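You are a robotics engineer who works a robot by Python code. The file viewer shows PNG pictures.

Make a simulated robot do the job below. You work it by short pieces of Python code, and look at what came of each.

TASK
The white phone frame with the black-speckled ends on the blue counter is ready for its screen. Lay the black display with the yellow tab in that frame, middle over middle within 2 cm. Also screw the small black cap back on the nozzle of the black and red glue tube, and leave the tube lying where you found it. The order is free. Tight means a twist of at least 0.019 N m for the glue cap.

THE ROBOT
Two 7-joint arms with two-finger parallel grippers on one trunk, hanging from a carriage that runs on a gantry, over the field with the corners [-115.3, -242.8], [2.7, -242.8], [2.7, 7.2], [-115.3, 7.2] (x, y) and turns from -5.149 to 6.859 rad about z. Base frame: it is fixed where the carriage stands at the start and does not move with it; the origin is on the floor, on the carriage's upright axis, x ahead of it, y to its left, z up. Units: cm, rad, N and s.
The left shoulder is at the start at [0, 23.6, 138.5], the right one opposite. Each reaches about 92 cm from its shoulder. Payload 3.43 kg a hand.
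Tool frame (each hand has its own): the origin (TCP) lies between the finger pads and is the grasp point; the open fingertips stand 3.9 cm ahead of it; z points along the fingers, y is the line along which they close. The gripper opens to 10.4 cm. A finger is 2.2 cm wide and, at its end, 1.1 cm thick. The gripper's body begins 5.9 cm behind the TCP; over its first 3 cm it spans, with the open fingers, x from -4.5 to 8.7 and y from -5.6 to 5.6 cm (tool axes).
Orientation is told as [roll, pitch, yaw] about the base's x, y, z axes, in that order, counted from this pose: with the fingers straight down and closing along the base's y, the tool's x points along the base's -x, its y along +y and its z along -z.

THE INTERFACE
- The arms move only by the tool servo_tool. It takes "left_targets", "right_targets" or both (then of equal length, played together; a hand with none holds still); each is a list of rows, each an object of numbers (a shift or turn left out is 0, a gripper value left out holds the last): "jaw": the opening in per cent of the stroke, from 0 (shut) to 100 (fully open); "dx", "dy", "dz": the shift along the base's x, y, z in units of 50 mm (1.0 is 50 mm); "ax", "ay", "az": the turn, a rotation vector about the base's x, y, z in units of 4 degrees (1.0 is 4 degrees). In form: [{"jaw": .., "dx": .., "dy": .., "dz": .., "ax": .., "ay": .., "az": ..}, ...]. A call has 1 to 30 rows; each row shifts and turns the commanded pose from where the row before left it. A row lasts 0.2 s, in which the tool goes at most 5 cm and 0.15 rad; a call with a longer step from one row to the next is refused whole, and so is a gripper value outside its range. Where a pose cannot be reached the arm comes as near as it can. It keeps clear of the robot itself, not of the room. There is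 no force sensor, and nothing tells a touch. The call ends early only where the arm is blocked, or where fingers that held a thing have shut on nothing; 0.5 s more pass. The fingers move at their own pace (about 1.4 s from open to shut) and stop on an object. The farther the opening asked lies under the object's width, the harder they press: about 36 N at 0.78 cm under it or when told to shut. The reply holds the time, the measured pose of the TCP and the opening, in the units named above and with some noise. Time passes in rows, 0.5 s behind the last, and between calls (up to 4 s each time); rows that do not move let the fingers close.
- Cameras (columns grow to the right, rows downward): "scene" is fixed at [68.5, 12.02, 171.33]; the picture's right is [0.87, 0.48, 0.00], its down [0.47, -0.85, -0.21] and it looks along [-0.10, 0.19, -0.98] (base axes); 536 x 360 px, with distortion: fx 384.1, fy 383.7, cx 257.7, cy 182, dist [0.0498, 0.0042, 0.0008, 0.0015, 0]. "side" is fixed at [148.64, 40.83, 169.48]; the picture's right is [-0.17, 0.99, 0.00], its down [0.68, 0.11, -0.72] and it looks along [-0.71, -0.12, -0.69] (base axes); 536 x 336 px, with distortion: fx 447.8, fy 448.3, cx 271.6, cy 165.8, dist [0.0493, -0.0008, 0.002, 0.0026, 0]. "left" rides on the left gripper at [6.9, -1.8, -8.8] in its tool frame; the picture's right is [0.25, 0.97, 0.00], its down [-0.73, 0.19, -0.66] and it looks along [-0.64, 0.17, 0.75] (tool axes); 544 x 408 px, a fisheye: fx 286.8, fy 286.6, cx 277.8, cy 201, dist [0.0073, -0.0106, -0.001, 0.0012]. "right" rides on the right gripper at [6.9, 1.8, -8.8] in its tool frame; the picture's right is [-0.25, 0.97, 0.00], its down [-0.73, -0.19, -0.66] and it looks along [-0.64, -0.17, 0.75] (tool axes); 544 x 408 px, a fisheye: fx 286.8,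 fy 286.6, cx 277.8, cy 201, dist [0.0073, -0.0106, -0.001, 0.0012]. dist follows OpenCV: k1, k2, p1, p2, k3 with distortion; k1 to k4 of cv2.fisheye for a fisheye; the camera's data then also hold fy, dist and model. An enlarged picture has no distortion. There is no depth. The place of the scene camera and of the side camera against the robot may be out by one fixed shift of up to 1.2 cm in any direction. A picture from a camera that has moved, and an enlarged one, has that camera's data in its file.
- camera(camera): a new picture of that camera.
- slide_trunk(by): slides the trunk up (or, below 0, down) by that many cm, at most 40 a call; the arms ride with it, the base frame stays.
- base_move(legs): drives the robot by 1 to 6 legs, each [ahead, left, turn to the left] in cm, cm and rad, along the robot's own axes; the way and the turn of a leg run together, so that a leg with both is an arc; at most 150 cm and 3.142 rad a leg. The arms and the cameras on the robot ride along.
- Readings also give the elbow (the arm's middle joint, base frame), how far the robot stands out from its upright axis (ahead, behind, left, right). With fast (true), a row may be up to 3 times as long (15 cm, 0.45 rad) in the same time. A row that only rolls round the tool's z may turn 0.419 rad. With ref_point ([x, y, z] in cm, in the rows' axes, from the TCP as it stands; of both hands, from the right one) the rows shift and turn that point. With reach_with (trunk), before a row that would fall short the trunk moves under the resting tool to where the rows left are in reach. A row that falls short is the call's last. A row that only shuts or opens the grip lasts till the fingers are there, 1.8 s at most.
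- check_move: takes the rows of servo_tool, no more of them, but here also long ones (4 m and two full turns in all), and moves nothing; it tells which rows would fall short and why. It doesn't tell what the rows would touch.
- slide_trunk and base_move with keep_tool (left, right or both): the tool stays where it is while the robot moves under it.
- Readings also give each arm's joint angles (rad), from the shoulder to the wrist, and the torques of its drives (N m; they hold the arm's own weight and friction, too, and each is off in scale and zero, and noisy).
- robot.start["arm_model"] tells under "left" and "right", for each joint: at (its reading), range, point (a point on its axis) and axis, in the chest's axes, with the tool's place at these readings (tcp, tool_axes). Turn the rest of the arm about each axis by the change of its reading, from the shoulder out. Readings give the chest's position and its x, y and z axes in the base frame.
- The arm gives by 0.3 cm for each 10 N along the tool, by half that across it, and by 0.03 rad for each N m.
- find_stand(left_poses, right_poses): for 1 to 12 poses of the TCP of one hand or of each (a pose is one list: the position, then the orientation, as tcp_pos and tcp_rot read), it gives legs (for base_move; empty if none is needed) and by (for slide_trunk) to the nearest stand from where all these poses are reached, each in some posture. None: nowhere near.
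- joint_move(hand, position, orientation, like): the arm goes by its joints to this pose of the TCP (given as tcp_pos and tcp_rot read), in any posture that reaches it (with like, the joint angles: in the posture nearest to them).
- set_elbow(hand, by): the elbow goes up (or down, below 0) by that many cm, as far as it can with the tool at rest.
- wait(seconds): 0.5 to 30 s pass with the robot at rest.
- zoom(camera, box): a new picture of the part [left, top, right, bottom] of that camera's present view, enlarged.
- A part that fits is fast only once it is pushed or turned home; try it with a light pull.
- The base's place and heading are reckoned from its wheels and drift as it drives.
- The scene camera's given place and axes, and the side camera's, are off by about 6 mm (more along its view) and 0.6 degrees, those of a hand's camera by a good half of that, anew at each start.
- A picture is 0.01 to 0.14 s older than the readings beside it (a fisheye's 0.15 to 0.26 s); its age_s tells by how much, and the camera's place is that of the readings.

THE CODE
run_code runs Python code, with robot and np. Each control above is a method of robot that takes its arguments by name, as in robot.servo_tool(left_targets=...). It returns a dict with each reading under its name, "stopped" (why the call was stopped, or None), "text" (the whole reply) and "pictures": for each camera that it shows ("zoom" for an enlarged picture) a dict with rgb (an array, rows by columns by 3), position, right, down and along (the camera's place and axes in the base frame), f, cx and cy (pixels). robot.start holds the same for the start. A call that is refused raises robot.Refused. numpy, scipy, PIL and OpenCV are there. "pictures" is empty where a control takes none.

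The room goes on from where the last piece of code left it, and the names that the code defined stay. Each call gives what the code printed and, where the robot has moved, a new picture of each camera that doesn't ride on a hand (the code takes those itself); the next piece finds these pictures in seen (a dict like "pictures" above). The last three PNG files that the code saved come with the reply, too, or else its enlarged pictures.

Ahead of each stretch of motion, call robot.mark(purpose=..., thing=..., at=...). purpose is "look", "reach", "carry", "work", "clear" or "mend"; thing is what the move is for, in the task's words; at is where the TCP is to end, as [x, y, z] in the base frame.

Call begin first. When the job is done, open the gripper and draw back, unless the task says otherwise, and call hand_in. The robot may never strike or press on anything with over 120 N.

Request:
begin()

```text
The code runs in /workdir/runs/start0.
clock: 0.0
left_tcp_pos: [39.01, 44.51, 104.32]
left_tcp_rot: [0.001, 0.0, -0.001]
left_grip_width: 10.4
left_joint angles: [0.496, -0.305, 1.011, 1.304, 2.002, 2.69, 1.508]
left_joint torques: [0.1, 12.66, 17.38, 9.67, -0.03, 0.25, 0.18]
left_elbow: [7.77, 27.61, 112.99]
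right_tcp_pos: [51.71, -1.83, 106.45]
right_tcp_rot: [0.0, 0.001, 0.0]
right_grip_width: 10.4
right_joint angles: [-0.401, 0.588, -0.002, 1.473, 1.859, 2.848, 2.258]
right_joint torques: [1.7, 19.44, 14.15, 10.63, 0.4, -0.27, -0.48]
right_elbow: [19.93, -15.21, 113.75]
trunk travel left (down, up): [-39.8, 24.2]
robot x, y, heading: [0.38, -0.14, 0.0]
stands out: [58.0, 13.2, 51.2, 32.9]
chest position: [-0.03, 0.08, 138.51]
chest axes: [[1.0, 0.0, 0.0], [0.0, 1.0, 0.0], [0.0, 0.0, 1.0]]
at 0 s; pictures: scene, side
```

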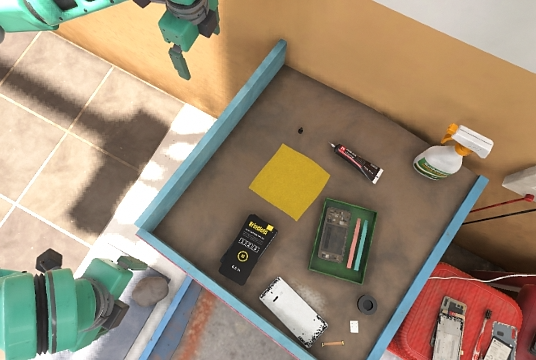

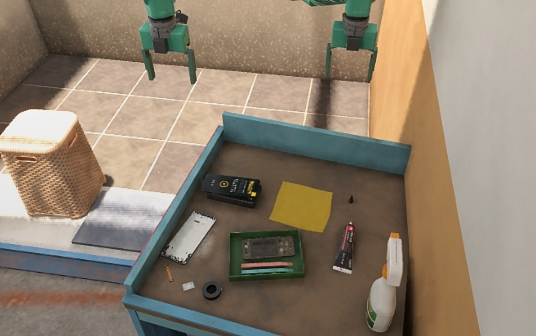

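```python
import json
print(robot.start.keys())
for k,v in robot.start['pictures'].items():
    print(k,{a:b for a,b in v.items() if a!='rgb'})
print(robot.start['arm_model'])
z1=robot.zoom(camera='scene',box=[200,190,350,360])
z2=robot.zoom(camera='scene',box=[285,110,395,200])
z3=robot.zoom(camera='side',box=[150,160,280,280])
print(z1['text'])
print({a:b for a,b in z1['pictures']['zoom'].items() if a!='rgb'},z1['pictures']['zoom']['rgb'].shape)
```

```text
dict_keys(['stopped', 'text', 'clock', 'left_tcp_pos', 'left_tcp_rot', 'left_grip_width', 'left_joint angles', 'left_joint torques', 'left_elbow', 'right_tcp_pos', 'right_tcp_rot', 'right_grip_width', 'right_joint angles', 'right_joint torques', 'right_elbow', 'trunk travel left (down, up)', 'robot x, y, heading', 'stands out', 'chest position', 'chest axes', 'pictures', 'arm_model'])
scene {'position': array([ 68.5 ,  12.02, 171.33]), 'right': array([0.8747, 0.4846, 0.    ]), 'down': array([ 0.4735, -0.8546, -0.2131]), 'along': array([-0.1033,  0.1864, -0.977 ]), 'f': 384.1, 'cx': 257.7, 'cy': 182.0, 'fy': 383.7, 'dist': array([0.0498, 0.0042, 0.0008, 0.0015, 0.    ]), 'model': 'radial', 'age_s': 0.093}
right {'position': array([4.4680e+01, 9.0000e-02, 1.1527e+02]), 'right': array([ 2.524e-01,  9.676e-01, -2.000e-04]), 'down': array([ 0.7287, -0.19  ,  0.658 ]), 'along': array([ 0.6366, -0.1662, -0.753 ]), 'f': 286.8, 'cx': 277.8, 'cy': 201.0, 'fy': 286.6, 'dist': array([ 0.0073, -0.0106, -0.001 ,  0.0012]), 'model': 'fisheye', 'age_s': 0.18}
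left {'position': array([ 32.  ,  42.85, 113.15]), 'right': array([-2.529e-01,  9.675e-01,  1.000e-04]), 'down': array([0.7294, 0.1906, 0.657 ]), 'along': array([ 0.6356,  0.1663, -0.7539]), 'f': 286.8, 'cx': 277.8, 'cy': 201.0, 'fy': 286.6, 'dist': array([ 0.0073, -0.0106, -0.001 ,  0.0012]), 'model': 'fisheye', 'age_s': 0.205}
side {'position': array([148.64,  40.83, 169.48]), 'right': array([-0.1664,  0.9861,  0.    ]), 'down': array([ 0.6809,  0.1149, -0.7233]), 'along': array([-0.7132, -0.1204, -0.6905]), 'f': 447.8, 'cx': 271.6, 'cy': 165.8, 'fy': 448.3, 'dist': array([ 0.0493, -0.0008,  0.002 ,  0.0026,  0.    ]), 'model': 'radial', 'age_s': 0.048}
{'left': {'at': [0.4948, -0.30473, 1.01002, 1.30359, 2.00242, 2.68885, 1.50762], 'range': [[-1.8675, 1.8675], [-1.15192, 2.16421], [-0.45379, 1.65806], [0.03491, 2.56563], [-2.86234, 2.86234], [-2.86234, 2.86234], [-3.00197, 3.00197]], 'point': [[0.0, 23.59, 10.28], [0.0, 23.59, 0.0], [-4.27, 21.29, -15.42], [7.47, 27.62, -25.3], [18.47, 33.56, -23.59], [38.88, 44.57, -12.73], [38.88, 44.57, -19.73]], 'axis': [[0.0, 0.0, 1.0], [0.4749, -0.8801, 0.0], [0.4749, -0.8801, 0.0], [0.4749, -0.8801, 0.0], [-0.797, -0.43, -0.4242], [-0.8642, -0.0547, 0.5001], [-0.0001, 0.0, 1.0]], 'slides': [False, False, False, False, False, False, False], 'tcp': [38.89, 44.57, -34.18], 'tool_axes': [[-1.0, 0.0, -0.0001], [0.0, 1.0, 0.0], [0.0001, 0.0, -1.0]]}, 'right': {'at': [-0.40055, 0.58748, -0.00192, 1.47219, 1.85825, 2.84803, 2.25881], 'range': [[-1.8675, 1.8675], [-1.15192, 2.16421], [-0.45379, 1.65806], [0.03491, 2.56563], [-2.86234, 2.86234], [-2.86234, 2.86234], [-3.00197, 3.00197]], 'point': [[0.0, -23.59, 10.28], [0.0, -23.59, 0.0], [8.25, -20.1, -13.46], [19.36, -15.39, -24.86], [30.78, -10.55, -22.54], [51.63, -1.73, -10.56], [51.63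, -1.73, -17.56]], 'axis': [[0.0, 0.0, -1.0], [0.39, -0.9208, 0.0], [0.39, -0.9208, 0.0], [0.39, -0.9208, 0.0], [0.8139, 0.3447, 0.4678], [0.6691, 0.5499, -0.5], [0.0002, 0.0001, -1.0]], 'slides': [False, False, False, False, False, False, False], 'tcp': [51.63, -1.73, -32.01], 'tool_axes': [[-1.0, 0.0001, -0.0002], [0.0001, 1.0, 0.0001], [0.0002, 0.0001, -1.0]]}}
2.13 times; it has an f, cx and cy of its own
{'position': array([ 68.5 ,  12.02, 171.33]), 'right': array([0.8747, 0.4846, 0.    ]), 'down': array([ 0.4735, -0.8546, -0.2131]), 'along': array([-0.1033,  0.1864, -0.977 ]), 'f': 816.6, 'cx': 231.5, 'cy': -17.1, 'age_s': 0.093} (357, 536, 3)
at 0 s; pictures: 002_zoom.png, 003_zoom.png, 004_zoom.png
```

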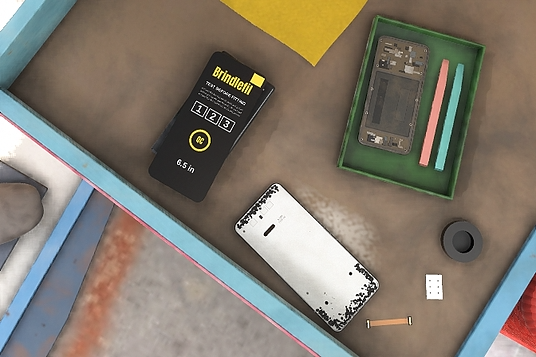

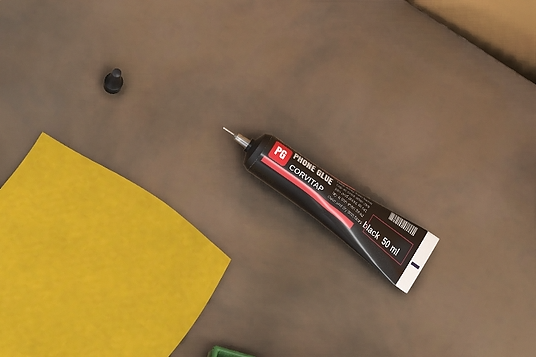

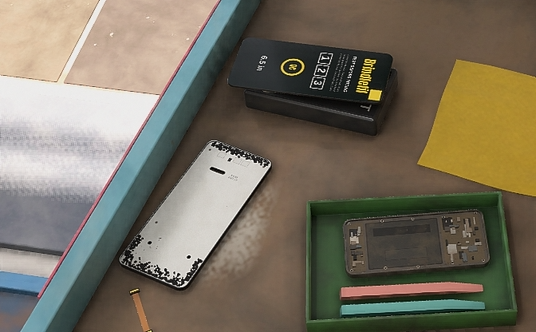

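```python
from PIL import Image
import cv2
def Z(cam,box,name=None,scale=2):
    p=robot.zoom(camera=cam,box=box)['pictures']['zoom']
    if name: save(p,name,scale)
    return p
def save(p,name,scale=2):
    im=Image.fromarray(p['rgb'].astype(np.uint8)); im=im.resize((im.width*scale,im.height*scale),Image.LANCZOS); im.save(name+'.png')
dA=Z('scene',[200,205,300,290],'dA')
dB=Z('side',[190,162,280,218],'dB')
print(dA['rgb'].shape,dB['rgb'].shape)
```

```text
(357, 536, 3) (332, 536, 3)
at 0 s; pictures: dA.png, dB.png
```

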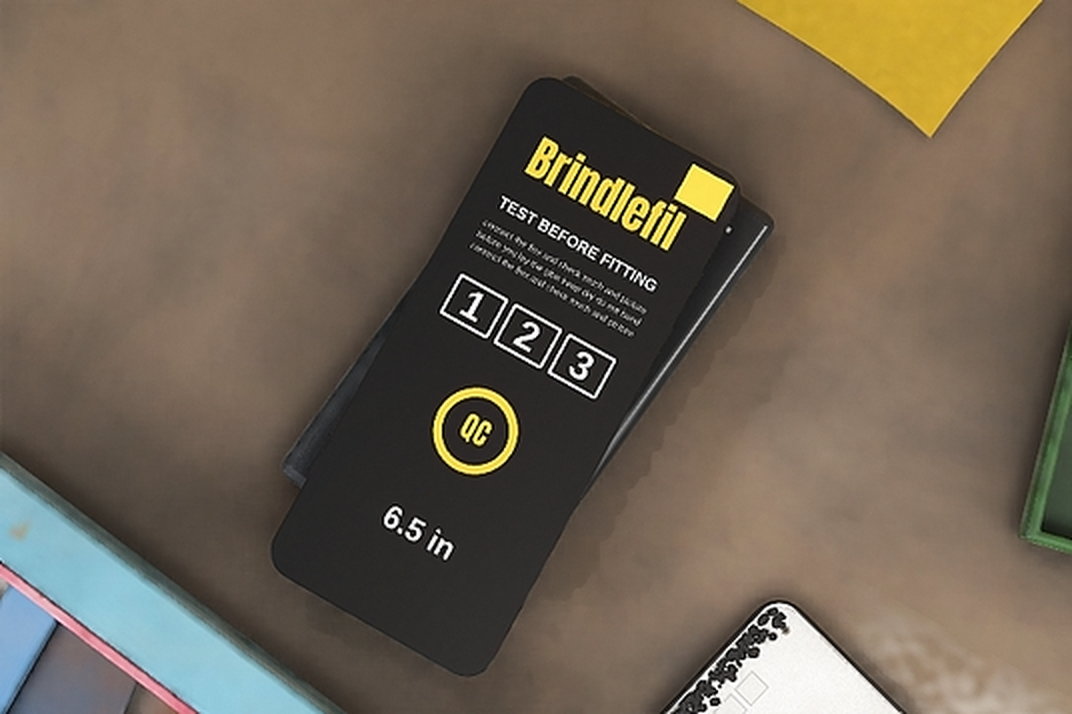

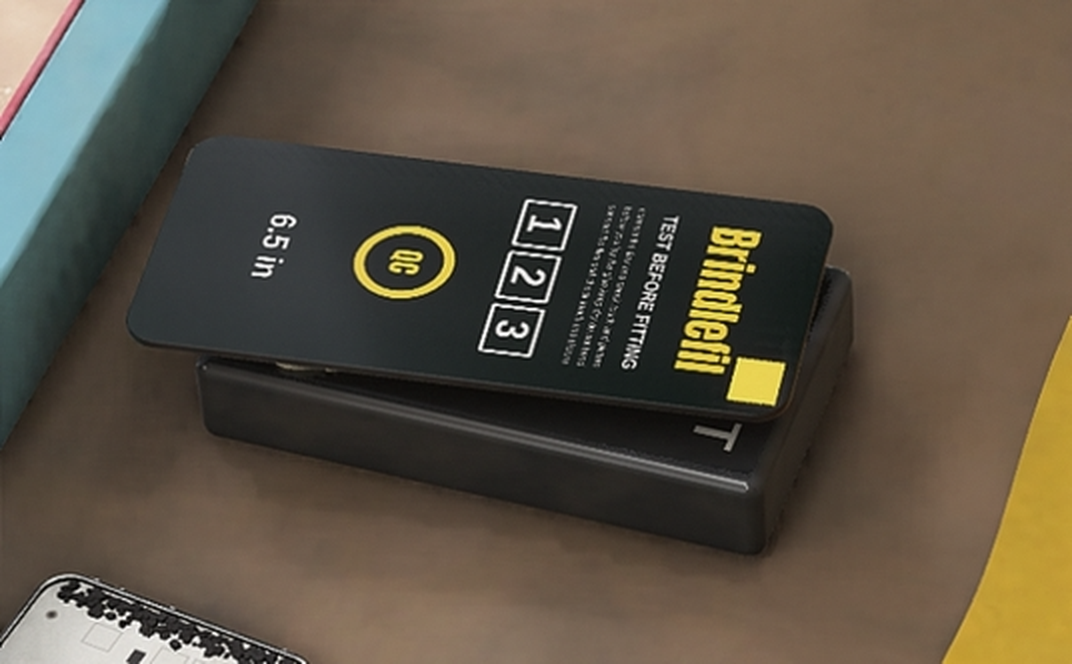

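```python
def ray(p,u,v,s=1):
    # u,v in pixel coordinates of picture enlarged by s
    u=(u+0.5)/s-0.5; v=(v+0.5)/s-0.5
    fy=p.get('fy',p['f'])
    K=np.array([[p['f'],0,p['cx']],[0,fy,p['cy']],[0,0,1.]])
    pt=np.array([[[u,v]]],float)
    if p.get('model')=='fisheye': x,y=cv2.fisheye.undistortPoints(pt,K,np.array(p['dist']))[0,0]
    elif p.get('model')=='radial': x,y=cv2.undistortPoints(pt,K,np.array(p['dist']))[0,0]
    else: x,y=(u-p['cx'])/p['f'],(v-p['cy'])/fy
    d=x*np.array(p['right'])+y*np.array(p['down'])+np.array(p['along'])
    return np.array(p['position'],float),d/np.linalg.norm(d)
def tri(*rays):
    A=np.zeros((3,3));b=np.zeros(3)
    for o,d in rays:
        M=np.eye(3)-np.outer(d,d);A+=M;b+=M@o
    X=np.linalg.solve(A,b)
    return X,[np.linalg.norm(np.cross(X-o,d)) for o,d in rays]
def onz(r,z):
    o,d=r; return o+d*(z-o[2])/d[2]
def proj(p,X,s=1):
    X=np.array(X,float)-p['position']
    c=np.array([X@p['right'],X@p['down'],X@p['along']])
    fy=p.get('fy',p['f'])
    K=np.array([[p['f'],0,p['cx']],[0,fy,p['cy']],[0,0,1.]])
    if p.get('model')=='fisheye': uv=cv2.fisheye.projectPoints(c.reshape(1,1,3),np.zeros(3),np.zeros(3),K,np.array(p['dist']))[0][0,0]
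    elif p.get('model')=='radial': uv=cv2.projectPoints(c.reshape(1,1,3),np.zeros(3),np.zeros(3),K,np.array(p['dist']))[0][0,0]
    else: uv=np.array([p['f']*c[0]/c[2]+p['cx'],fy*c[1]/c[2]+p['cy']])
    return (uv+0.5)*s-0.5
np.set_printoptions(precision=3,suppress=True,linewidth=160)
prs={'QC':((476,431),(403,262)),'tab':((704,192),(756,381)),'1':((473,305),(544,225)),'2':((528,336),(528,277)),'3':((582,366),(512,331)),'3br':((597,400),(479,351)),'1tl':((460,274),(577,205)),'B':((541,157),(737,240)),'6':((393,517),(285,221)),'n':((445,551),(260,271))}
for k,(a,b) in prs.items(): print(k,tri(ray(dA,*a,2),ray(dB,*b,2)))
fA=Z('scene',[245,270,345,355],'fA')
fB=Z('side',[145,205,235,268],'fB')
```

```text
QC (array([64.203, 12.568, 78.33 ]), [np.float64(0.29483757032257824), np.float64(0.2948375703225855)])
tab (array([66.599, 21.597, 78.318]), [np.float64(0.31342032073229026), np.float64(0.3134203207322994)])
1 (array([62.395, 15.59 , 78.271]), [np.float64(0.295821896274164), np.float64(0.2958218962741608)])
2 (array([64.186, 15.599, 78.31 ]), [np.float64(0.30926123515190057), np.float64(0.3092612351519021)])
3 (array([65.93 , 15.612, 78.273]), [np.float64(0.31218468756119505), np.float64(0.3121846875611831)])
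3br (array([66.757, 15.002, 78.349]), [np.float64(0.32762532026557434), np.float64(0.32762532026556773)])
1tl (array([61.632, 16.2  , 78.285]), [np.float64(0.32601744979161323), np.float64(0.3260174497916188)])
B (array([62.02 , 20.221, 78.149]), [np.float64(0.30946895527506585), np.float64(0.30946895527506796)])
6 (array([63.323,  9.406, 78.307]), [np.float64(0.32235481663105525), np.float64(0.32235481663105325)])
n (array([65.065,  9.285, 78.346]), [np.float64(0.29957506445933146), np.float64(0.29957506445933585)])
at 0 s; pictures: fA.png, fB.png
```

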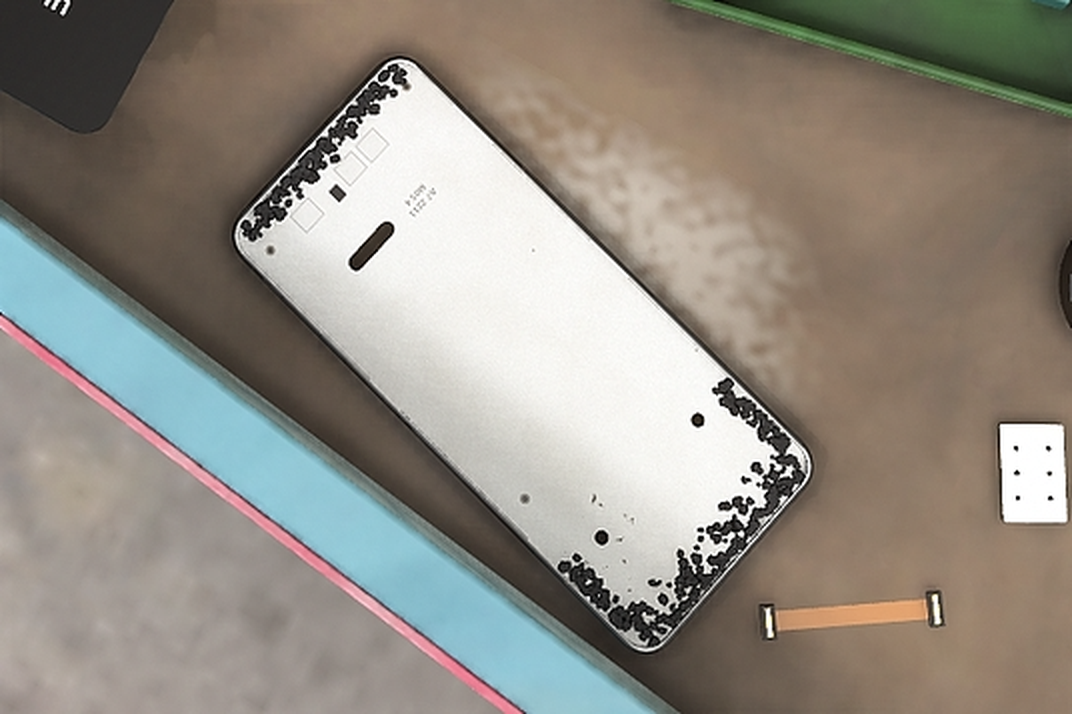

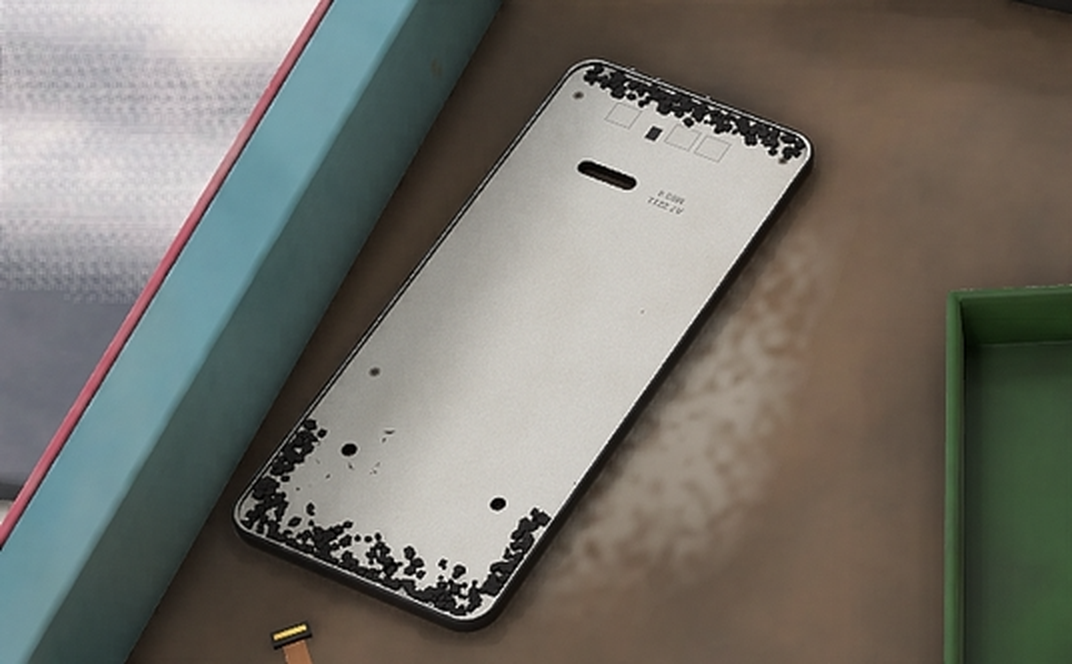

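```python
prs={'d1':((698,420),(498,504)),'d2':((601,537),(349,450)),'d3':((525,498),(374,372)),'d4':((270,250),(578,95)),'sq':((338,192),(654,133)),'slot':((371,246),(607,175)),'flex':((768,621),(291,634))}
for k,(a,b) in prs.items(): print(k,tri(ray(fA,*a,2),ray(fB,*b,2)))
tA=Z('scene',[300,128,390,188],'tA')
tB=Z('side',[300,215,390,278],'tB')
cB=Z('side',[330,186,375,214],'cB')
```

```text
d1 (array([86.045,  7.992, 74.852]), [np.float64(0.31591060499557255), np.float64(0.315910604995565)])
d2 (array([85.105,  3.938, 74.835]), [np.float64(0.31086688761034537), np.float64(0.31086688761035625)])
d3 (array([82.781,  3.813, 74.872]), [np.float64(0.2995509050635988), np.float64(0.29955090506360854)])
d4 (array([73.384,  6.192, 74.888]), [np.float64(0.3140810197935153), np.float64(0.31408101979351083)])
sq (array([74.309,  8.508, 74.906]), [np.float64(0.31210678710110057), np.float64(0.31210678710109463)])
slot (array([75.825,  7.68 , 74.868]), [np.float64(0.32591943147515323), np.float64(0.32591943147516395)])
flex (array([90.212,  4.203, 74.567]), [np.float64(0.3035971168729013), np.float64(0.30359711687291246)])
at 0 s; pictures: tA.png, tB.png, cB.png
```

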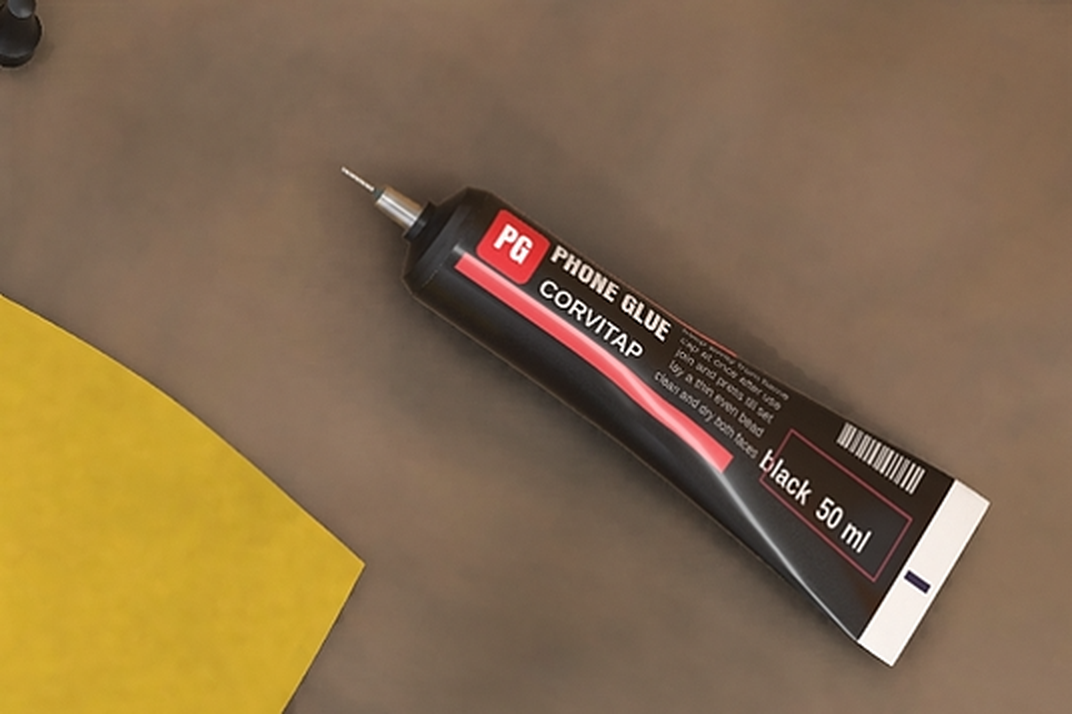

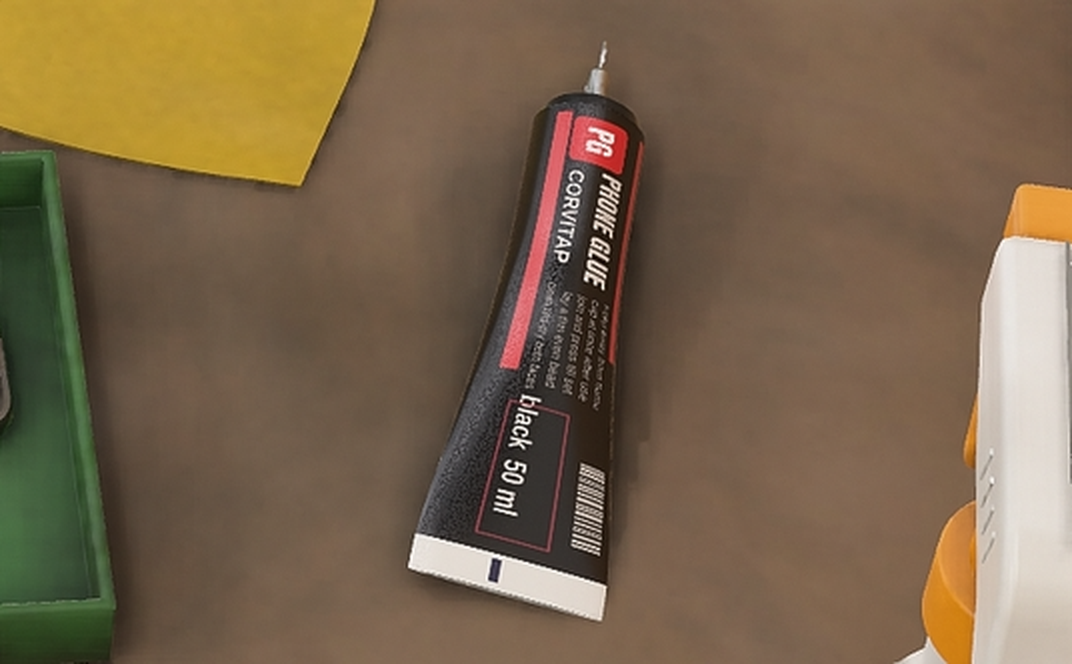

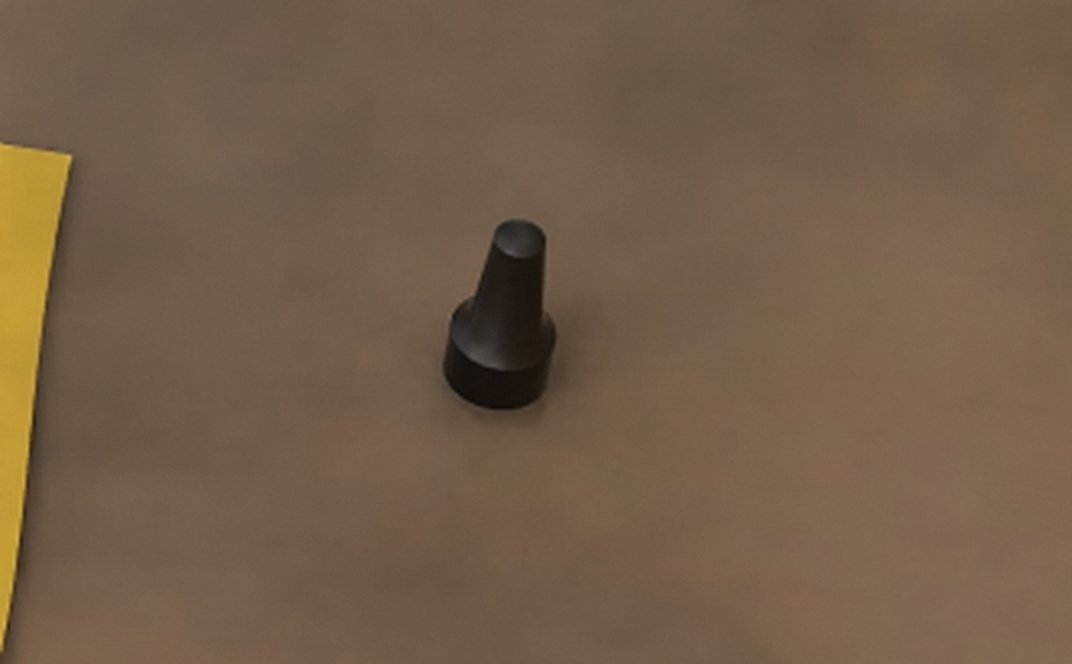

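```python
prs={'tip':((343,169),(604,42)),'metal_top':((380,194),(599,72)),'PG':((513,246),(599,143)),'crimpL':((892,667),(408,569)),'crimpR':((990,503),(602,620)),'crimpL2':((858,640),(415,534)),'crimpR2':((955,480),(606,585)),'mark':((917,582),(495,570)),'cloth':((365,564),(302,186)),'redend':((727,466),(509,367))}
for k,(a,b) in prs.items(): print(k,tri(ray(tA,*a,2),ray(tB,*b,2)))
cA=Z('scene',[280,115,322,143],'cA')
gB=Z('side',[125,0,215,90],'gB')
gB2=Z('side',[305,0,395,90],'gB2')
```

```text
tip (array([69.207, 48.643, 76.223]), [np.float64(0.3605471216492429), np.float64(0.36054712164924696)])
metal_top (array([70.166, 48.554, 76.167]), [np.float64(0.36940995421910916), np.float64(0.3694099542191113)])
PG (array([73.175, 48.562, 77.058]), [np.float64(0.3759584160223356), np.float64(0.37595841602232566)])
crimpL (array([84.65 , 44.889, 74.755]), [np.float64(0.36712078427797673), np.float64(0.36712078427796785)])
crimpR (array([85.022, 49.419, 74.333]), [np.float64(0.39594514868240305), np.float64(0.395945148682392)])
crimpL2 (array([83.739, 45.003, 74.885]), [np.float64(0.3405378567203928), np.float64(0.34053785672038567)])
crimpR2 (array([84.119, 49.472, 74.433]), [np.float64(0.38724474321021635), np.float64(0.3872447432102034)])
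mark (array([84.323, 46.884, 74.717]), [np.float64(0.3783286920443181), np.float64(0.37832869204429864)])
cloth (array([73.685, 41.495, 74.516]), [np.float64(0.3706603441116698), np.float64(0.3706603441116742)])
redend (array([79.443, 46.797, 75.964]), [np.float64(0.3935089741820225), np.float64(0.3935089741820041)])
at 0 s; pictures: cA.png, gB.png, gB2.png
```

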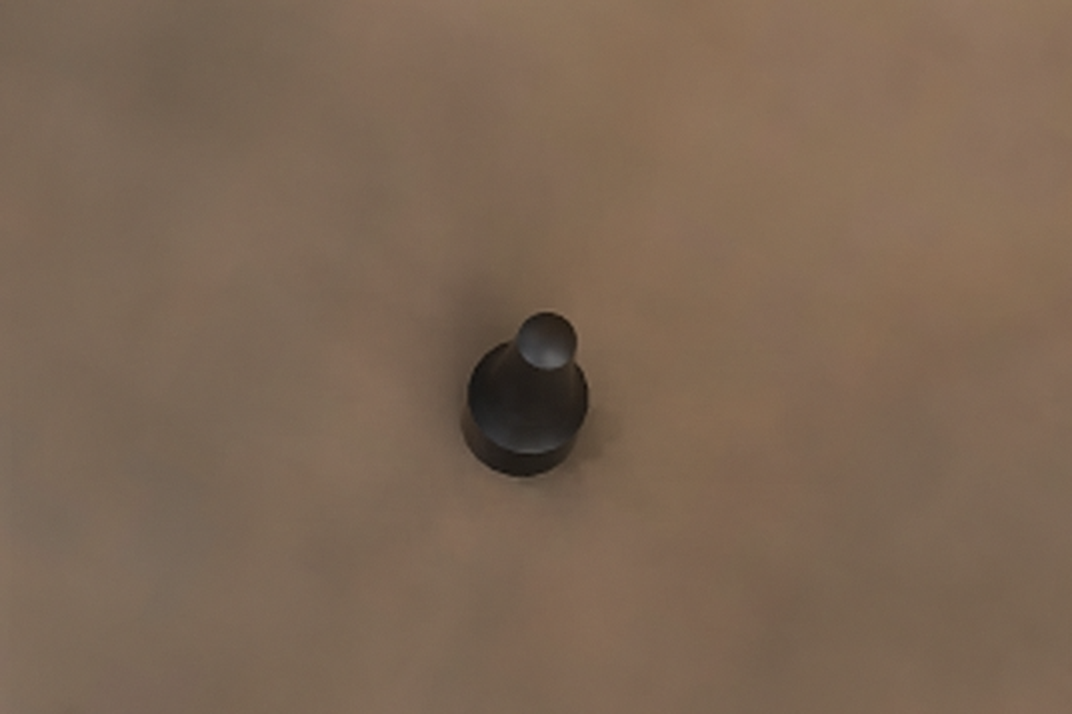

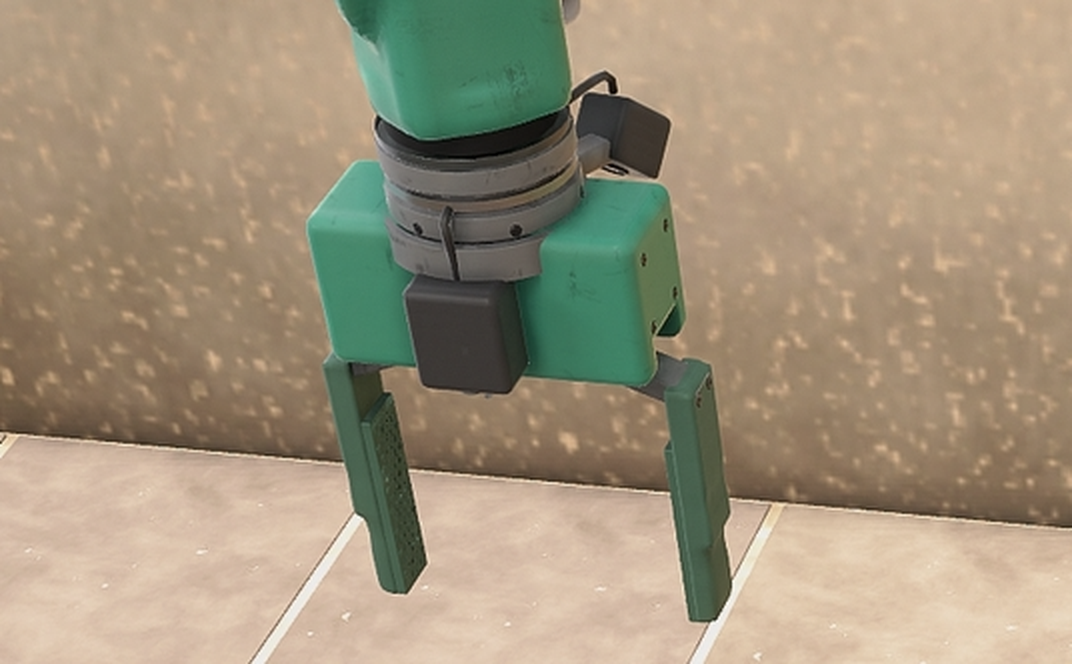

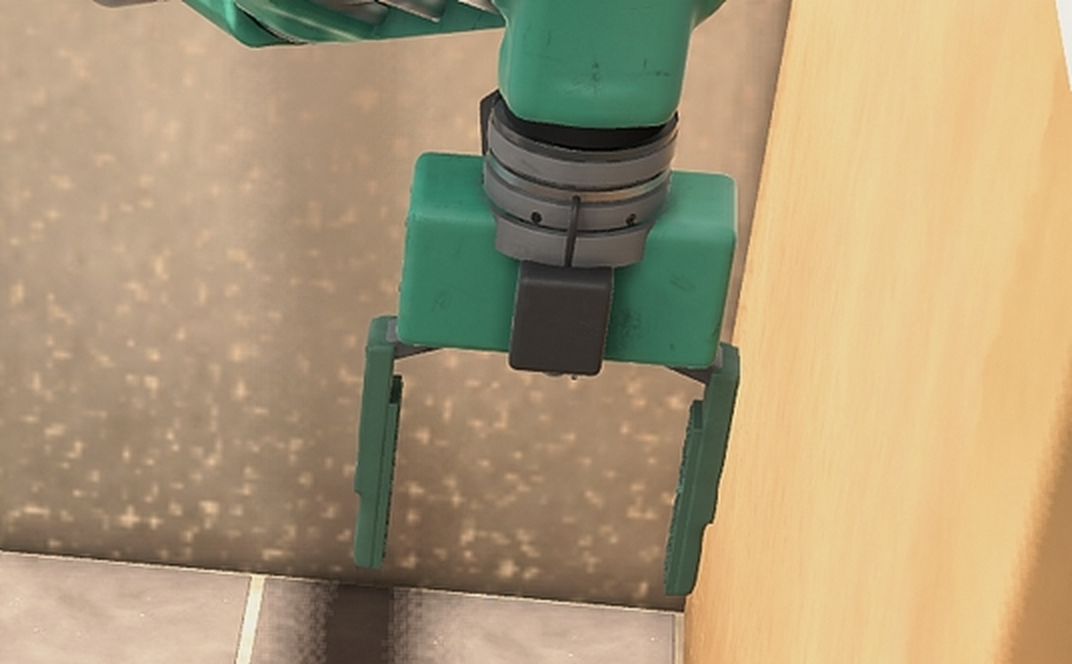

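```python
print('captop',tri(ray(cA,547,340,2),ray(cB,519,238,2)))
print('capshoulder',tri(ray(cA,528,397,2),ray(cB,503,331,2)))
print('capbase',tri(ray(cA,522,420,2),ray(cB,497,368,2)))
X=tri(ray(cA,528,397,2),ray(cB,503,331,2))[0]
for p in (cA,cB):
    dep=(X-p['position'])@p['along']; print(dep/p['f']/2)
L0=robot.camera(camera='left')['pictures']['left'];save(L0,'L0')
R0=robot.camera(camera='right')['pictures']['right'];save(R0,'R0')
S0=robot.camera(camera='scene')['pictures']['scene'];save(S0,'S0')
```

```text
captop (array([61.383, 48.421, 76.736]), [np.float64(0.3589745482507667), np.float64(0.35897454825077546)])
capshoulder (array([61.373, 48.419, 75.083]), [np.float64(0.3747096831026778), np.float64(0.3747096831026687)])
capbase (array([61.385, 48.417, 74.434]), [np.float64(0.3845277733475291), np.float64(0.3845277733475346)])
0.010358215546699748
0.011899321355581811
at 0 s; pictures: L0.png, R0.png, S0.png
```

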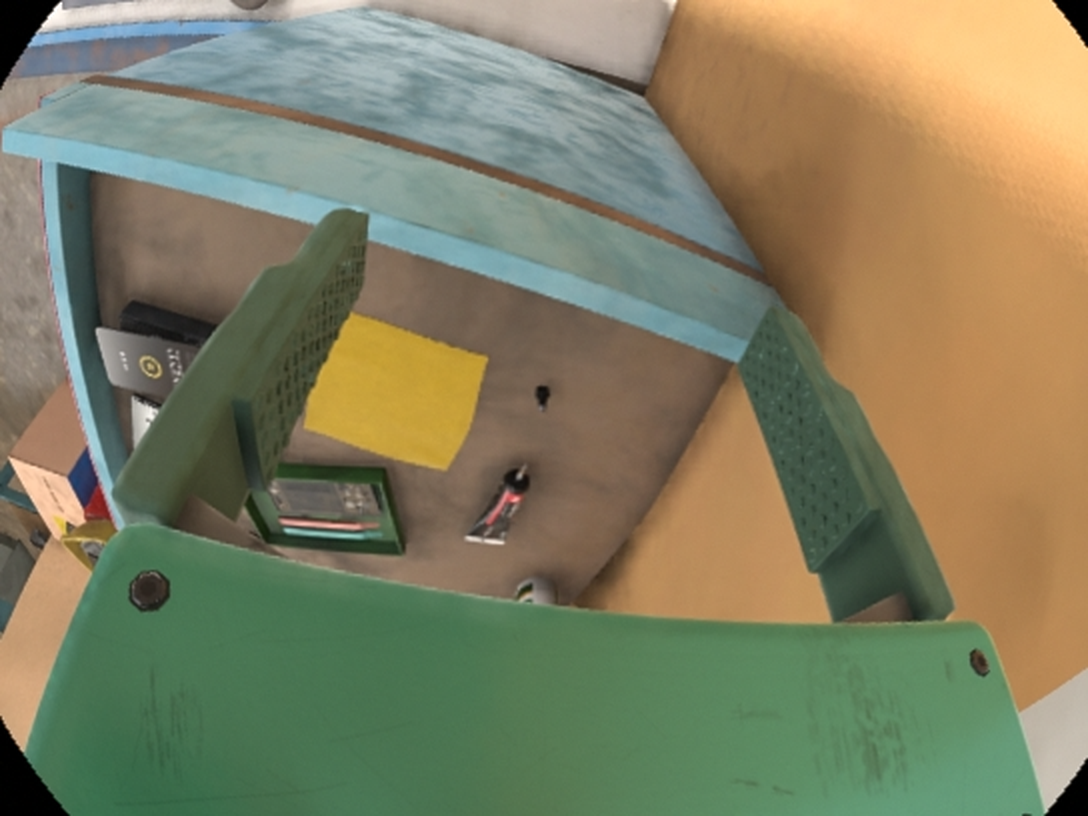

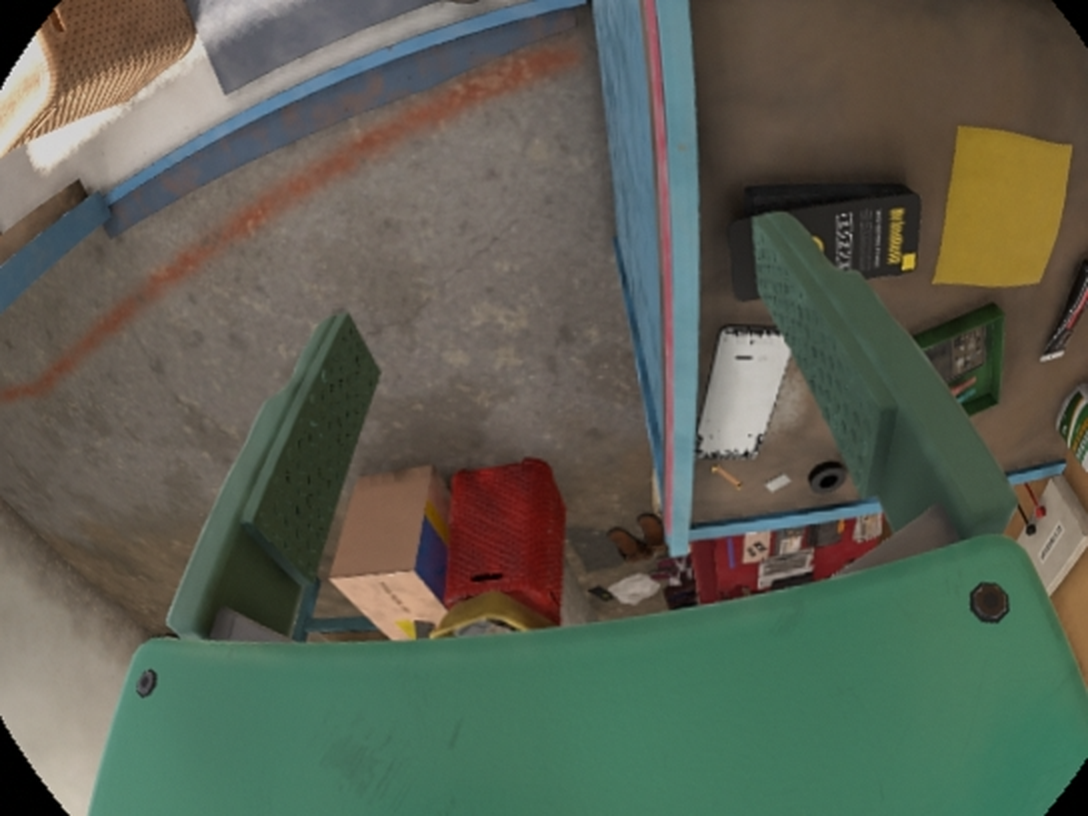

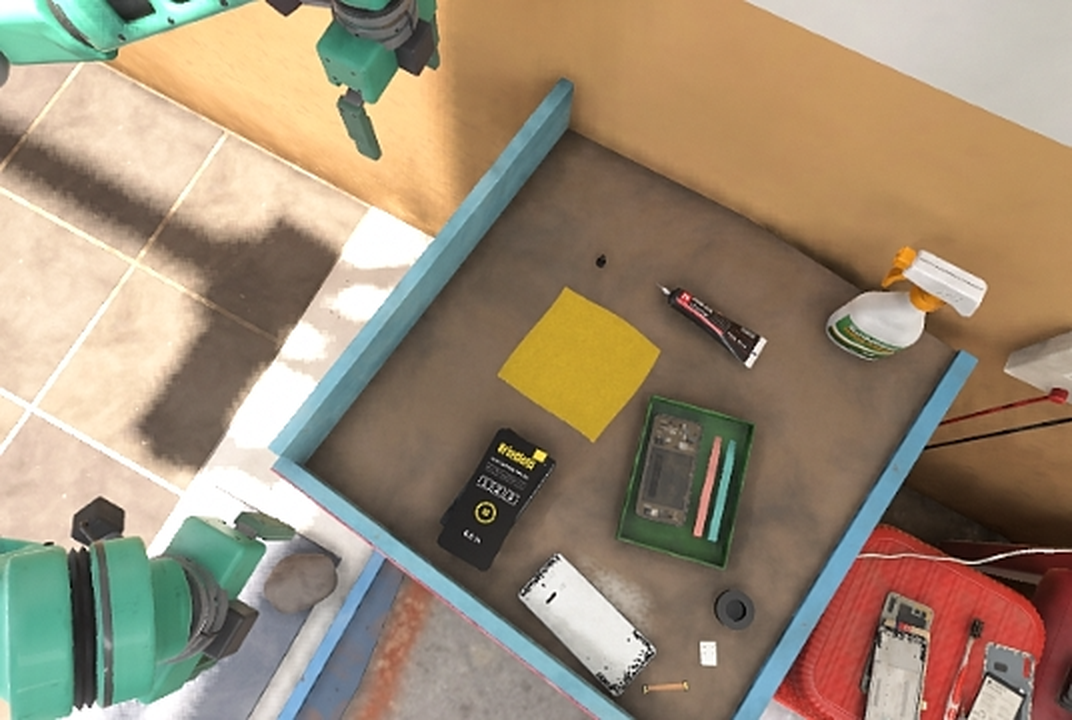

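```python
B0=robot.camera(camera='side')['pictures']['side'];save(B0,'B0')
uB=Z('side',[198,182,238,207],'uB')
uL=Z('left',[30,130,130,230],'uL')
```

```text
at 0 s; pictures: B0.png, uB.png, uL.png
```

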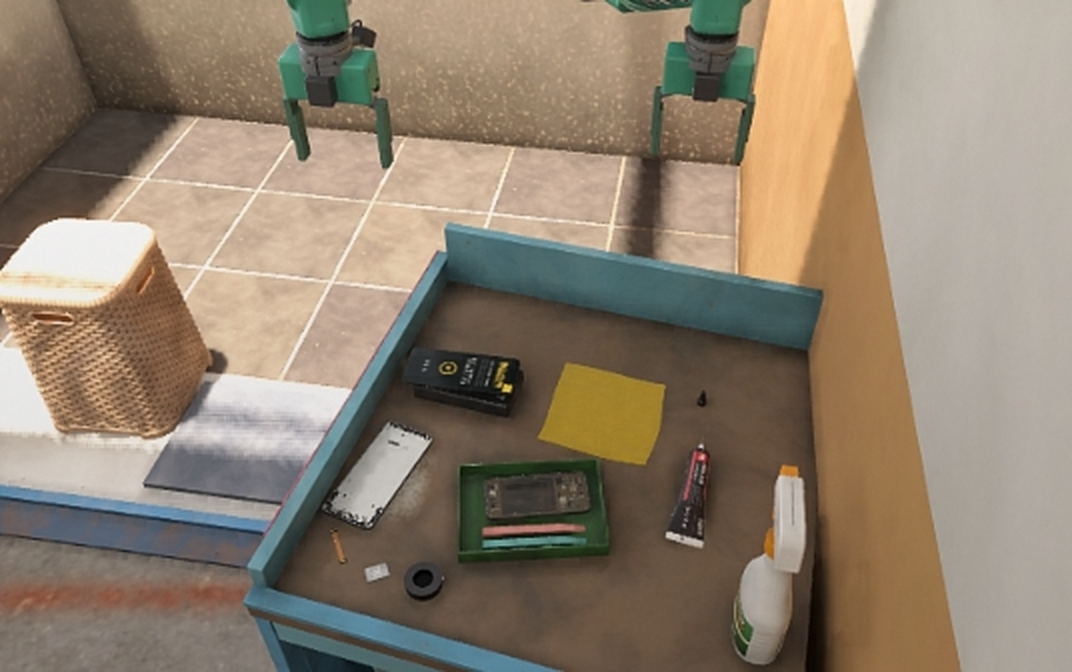

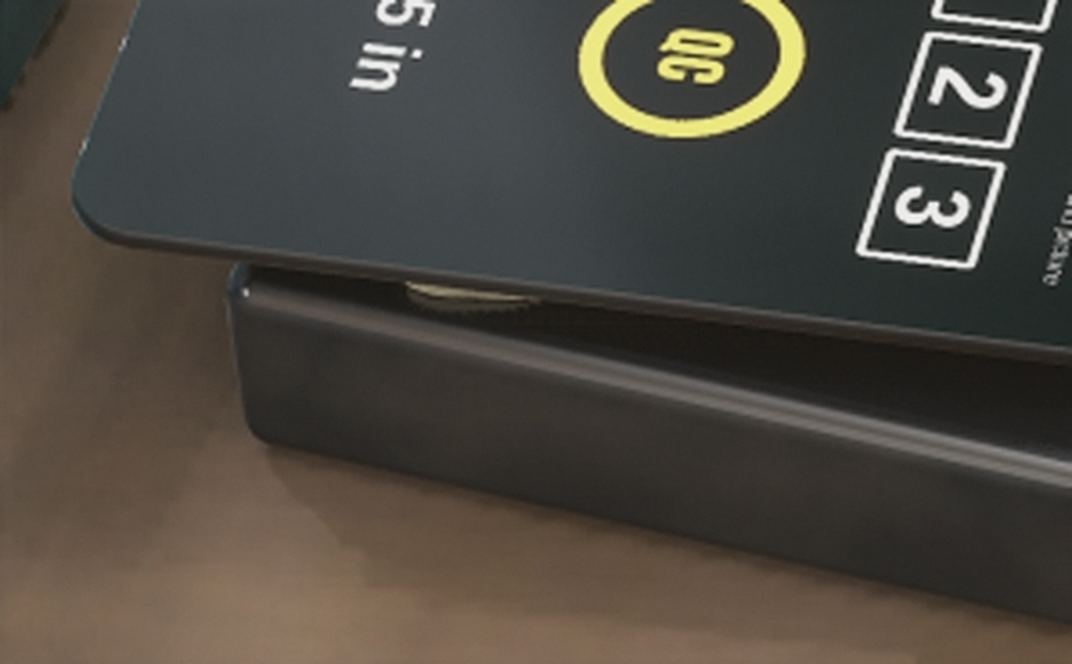

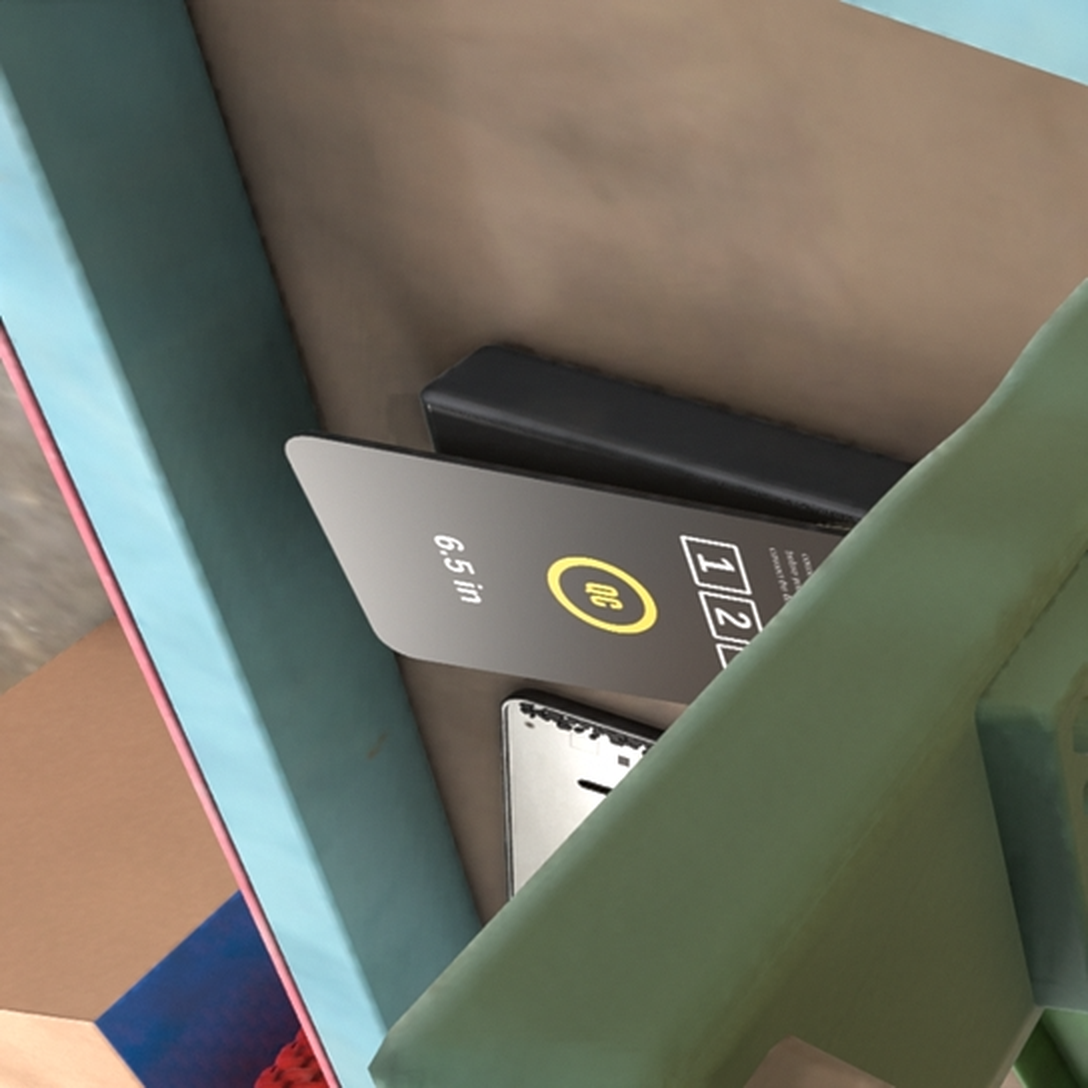

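```python
print({a:b for a,b in uL.items() if a!='rgb'})
print({a:b for a,b in L0.items() if a!='rgb'})
tL=Z('left',[190,170,300,280],'tL')
fR=Z('right',[330,150,430,250],'fR')
dR=Z('right',[355,55,485,165],'dR')
```

```text
{'position': array([ 32.  ,  42.85, 113.15]), 'right': array([-0.253,  0.968,  0.   ]), 'down': array([0.729, 0.191, 0.657]), 'along': array([ 0.636,  0.166, -0.754]), 'f': 844.4, 'cx': 1022.2, 'cy': 360.0, 'age_s': 0.205}
{'position': array([ 32.  ,  42.85, 113.15]), 'right': array([-0.253,  0.968,  0.   ]), 'down': array([0.729, 0.191, 0.657]), 'along': array([ 0.636,  0.166, -0.754]), 'f': 286.8, 'cx': 277.8, 'cy': 201.0, 'fy': 286.6, 'dist': array([ 0.007, -0.011, -0.001,  0.001]), 'model': 'fisheye', 'age_s': 0.205}
at 0 s; pictures: tL.png, fR.png, dR.png
```

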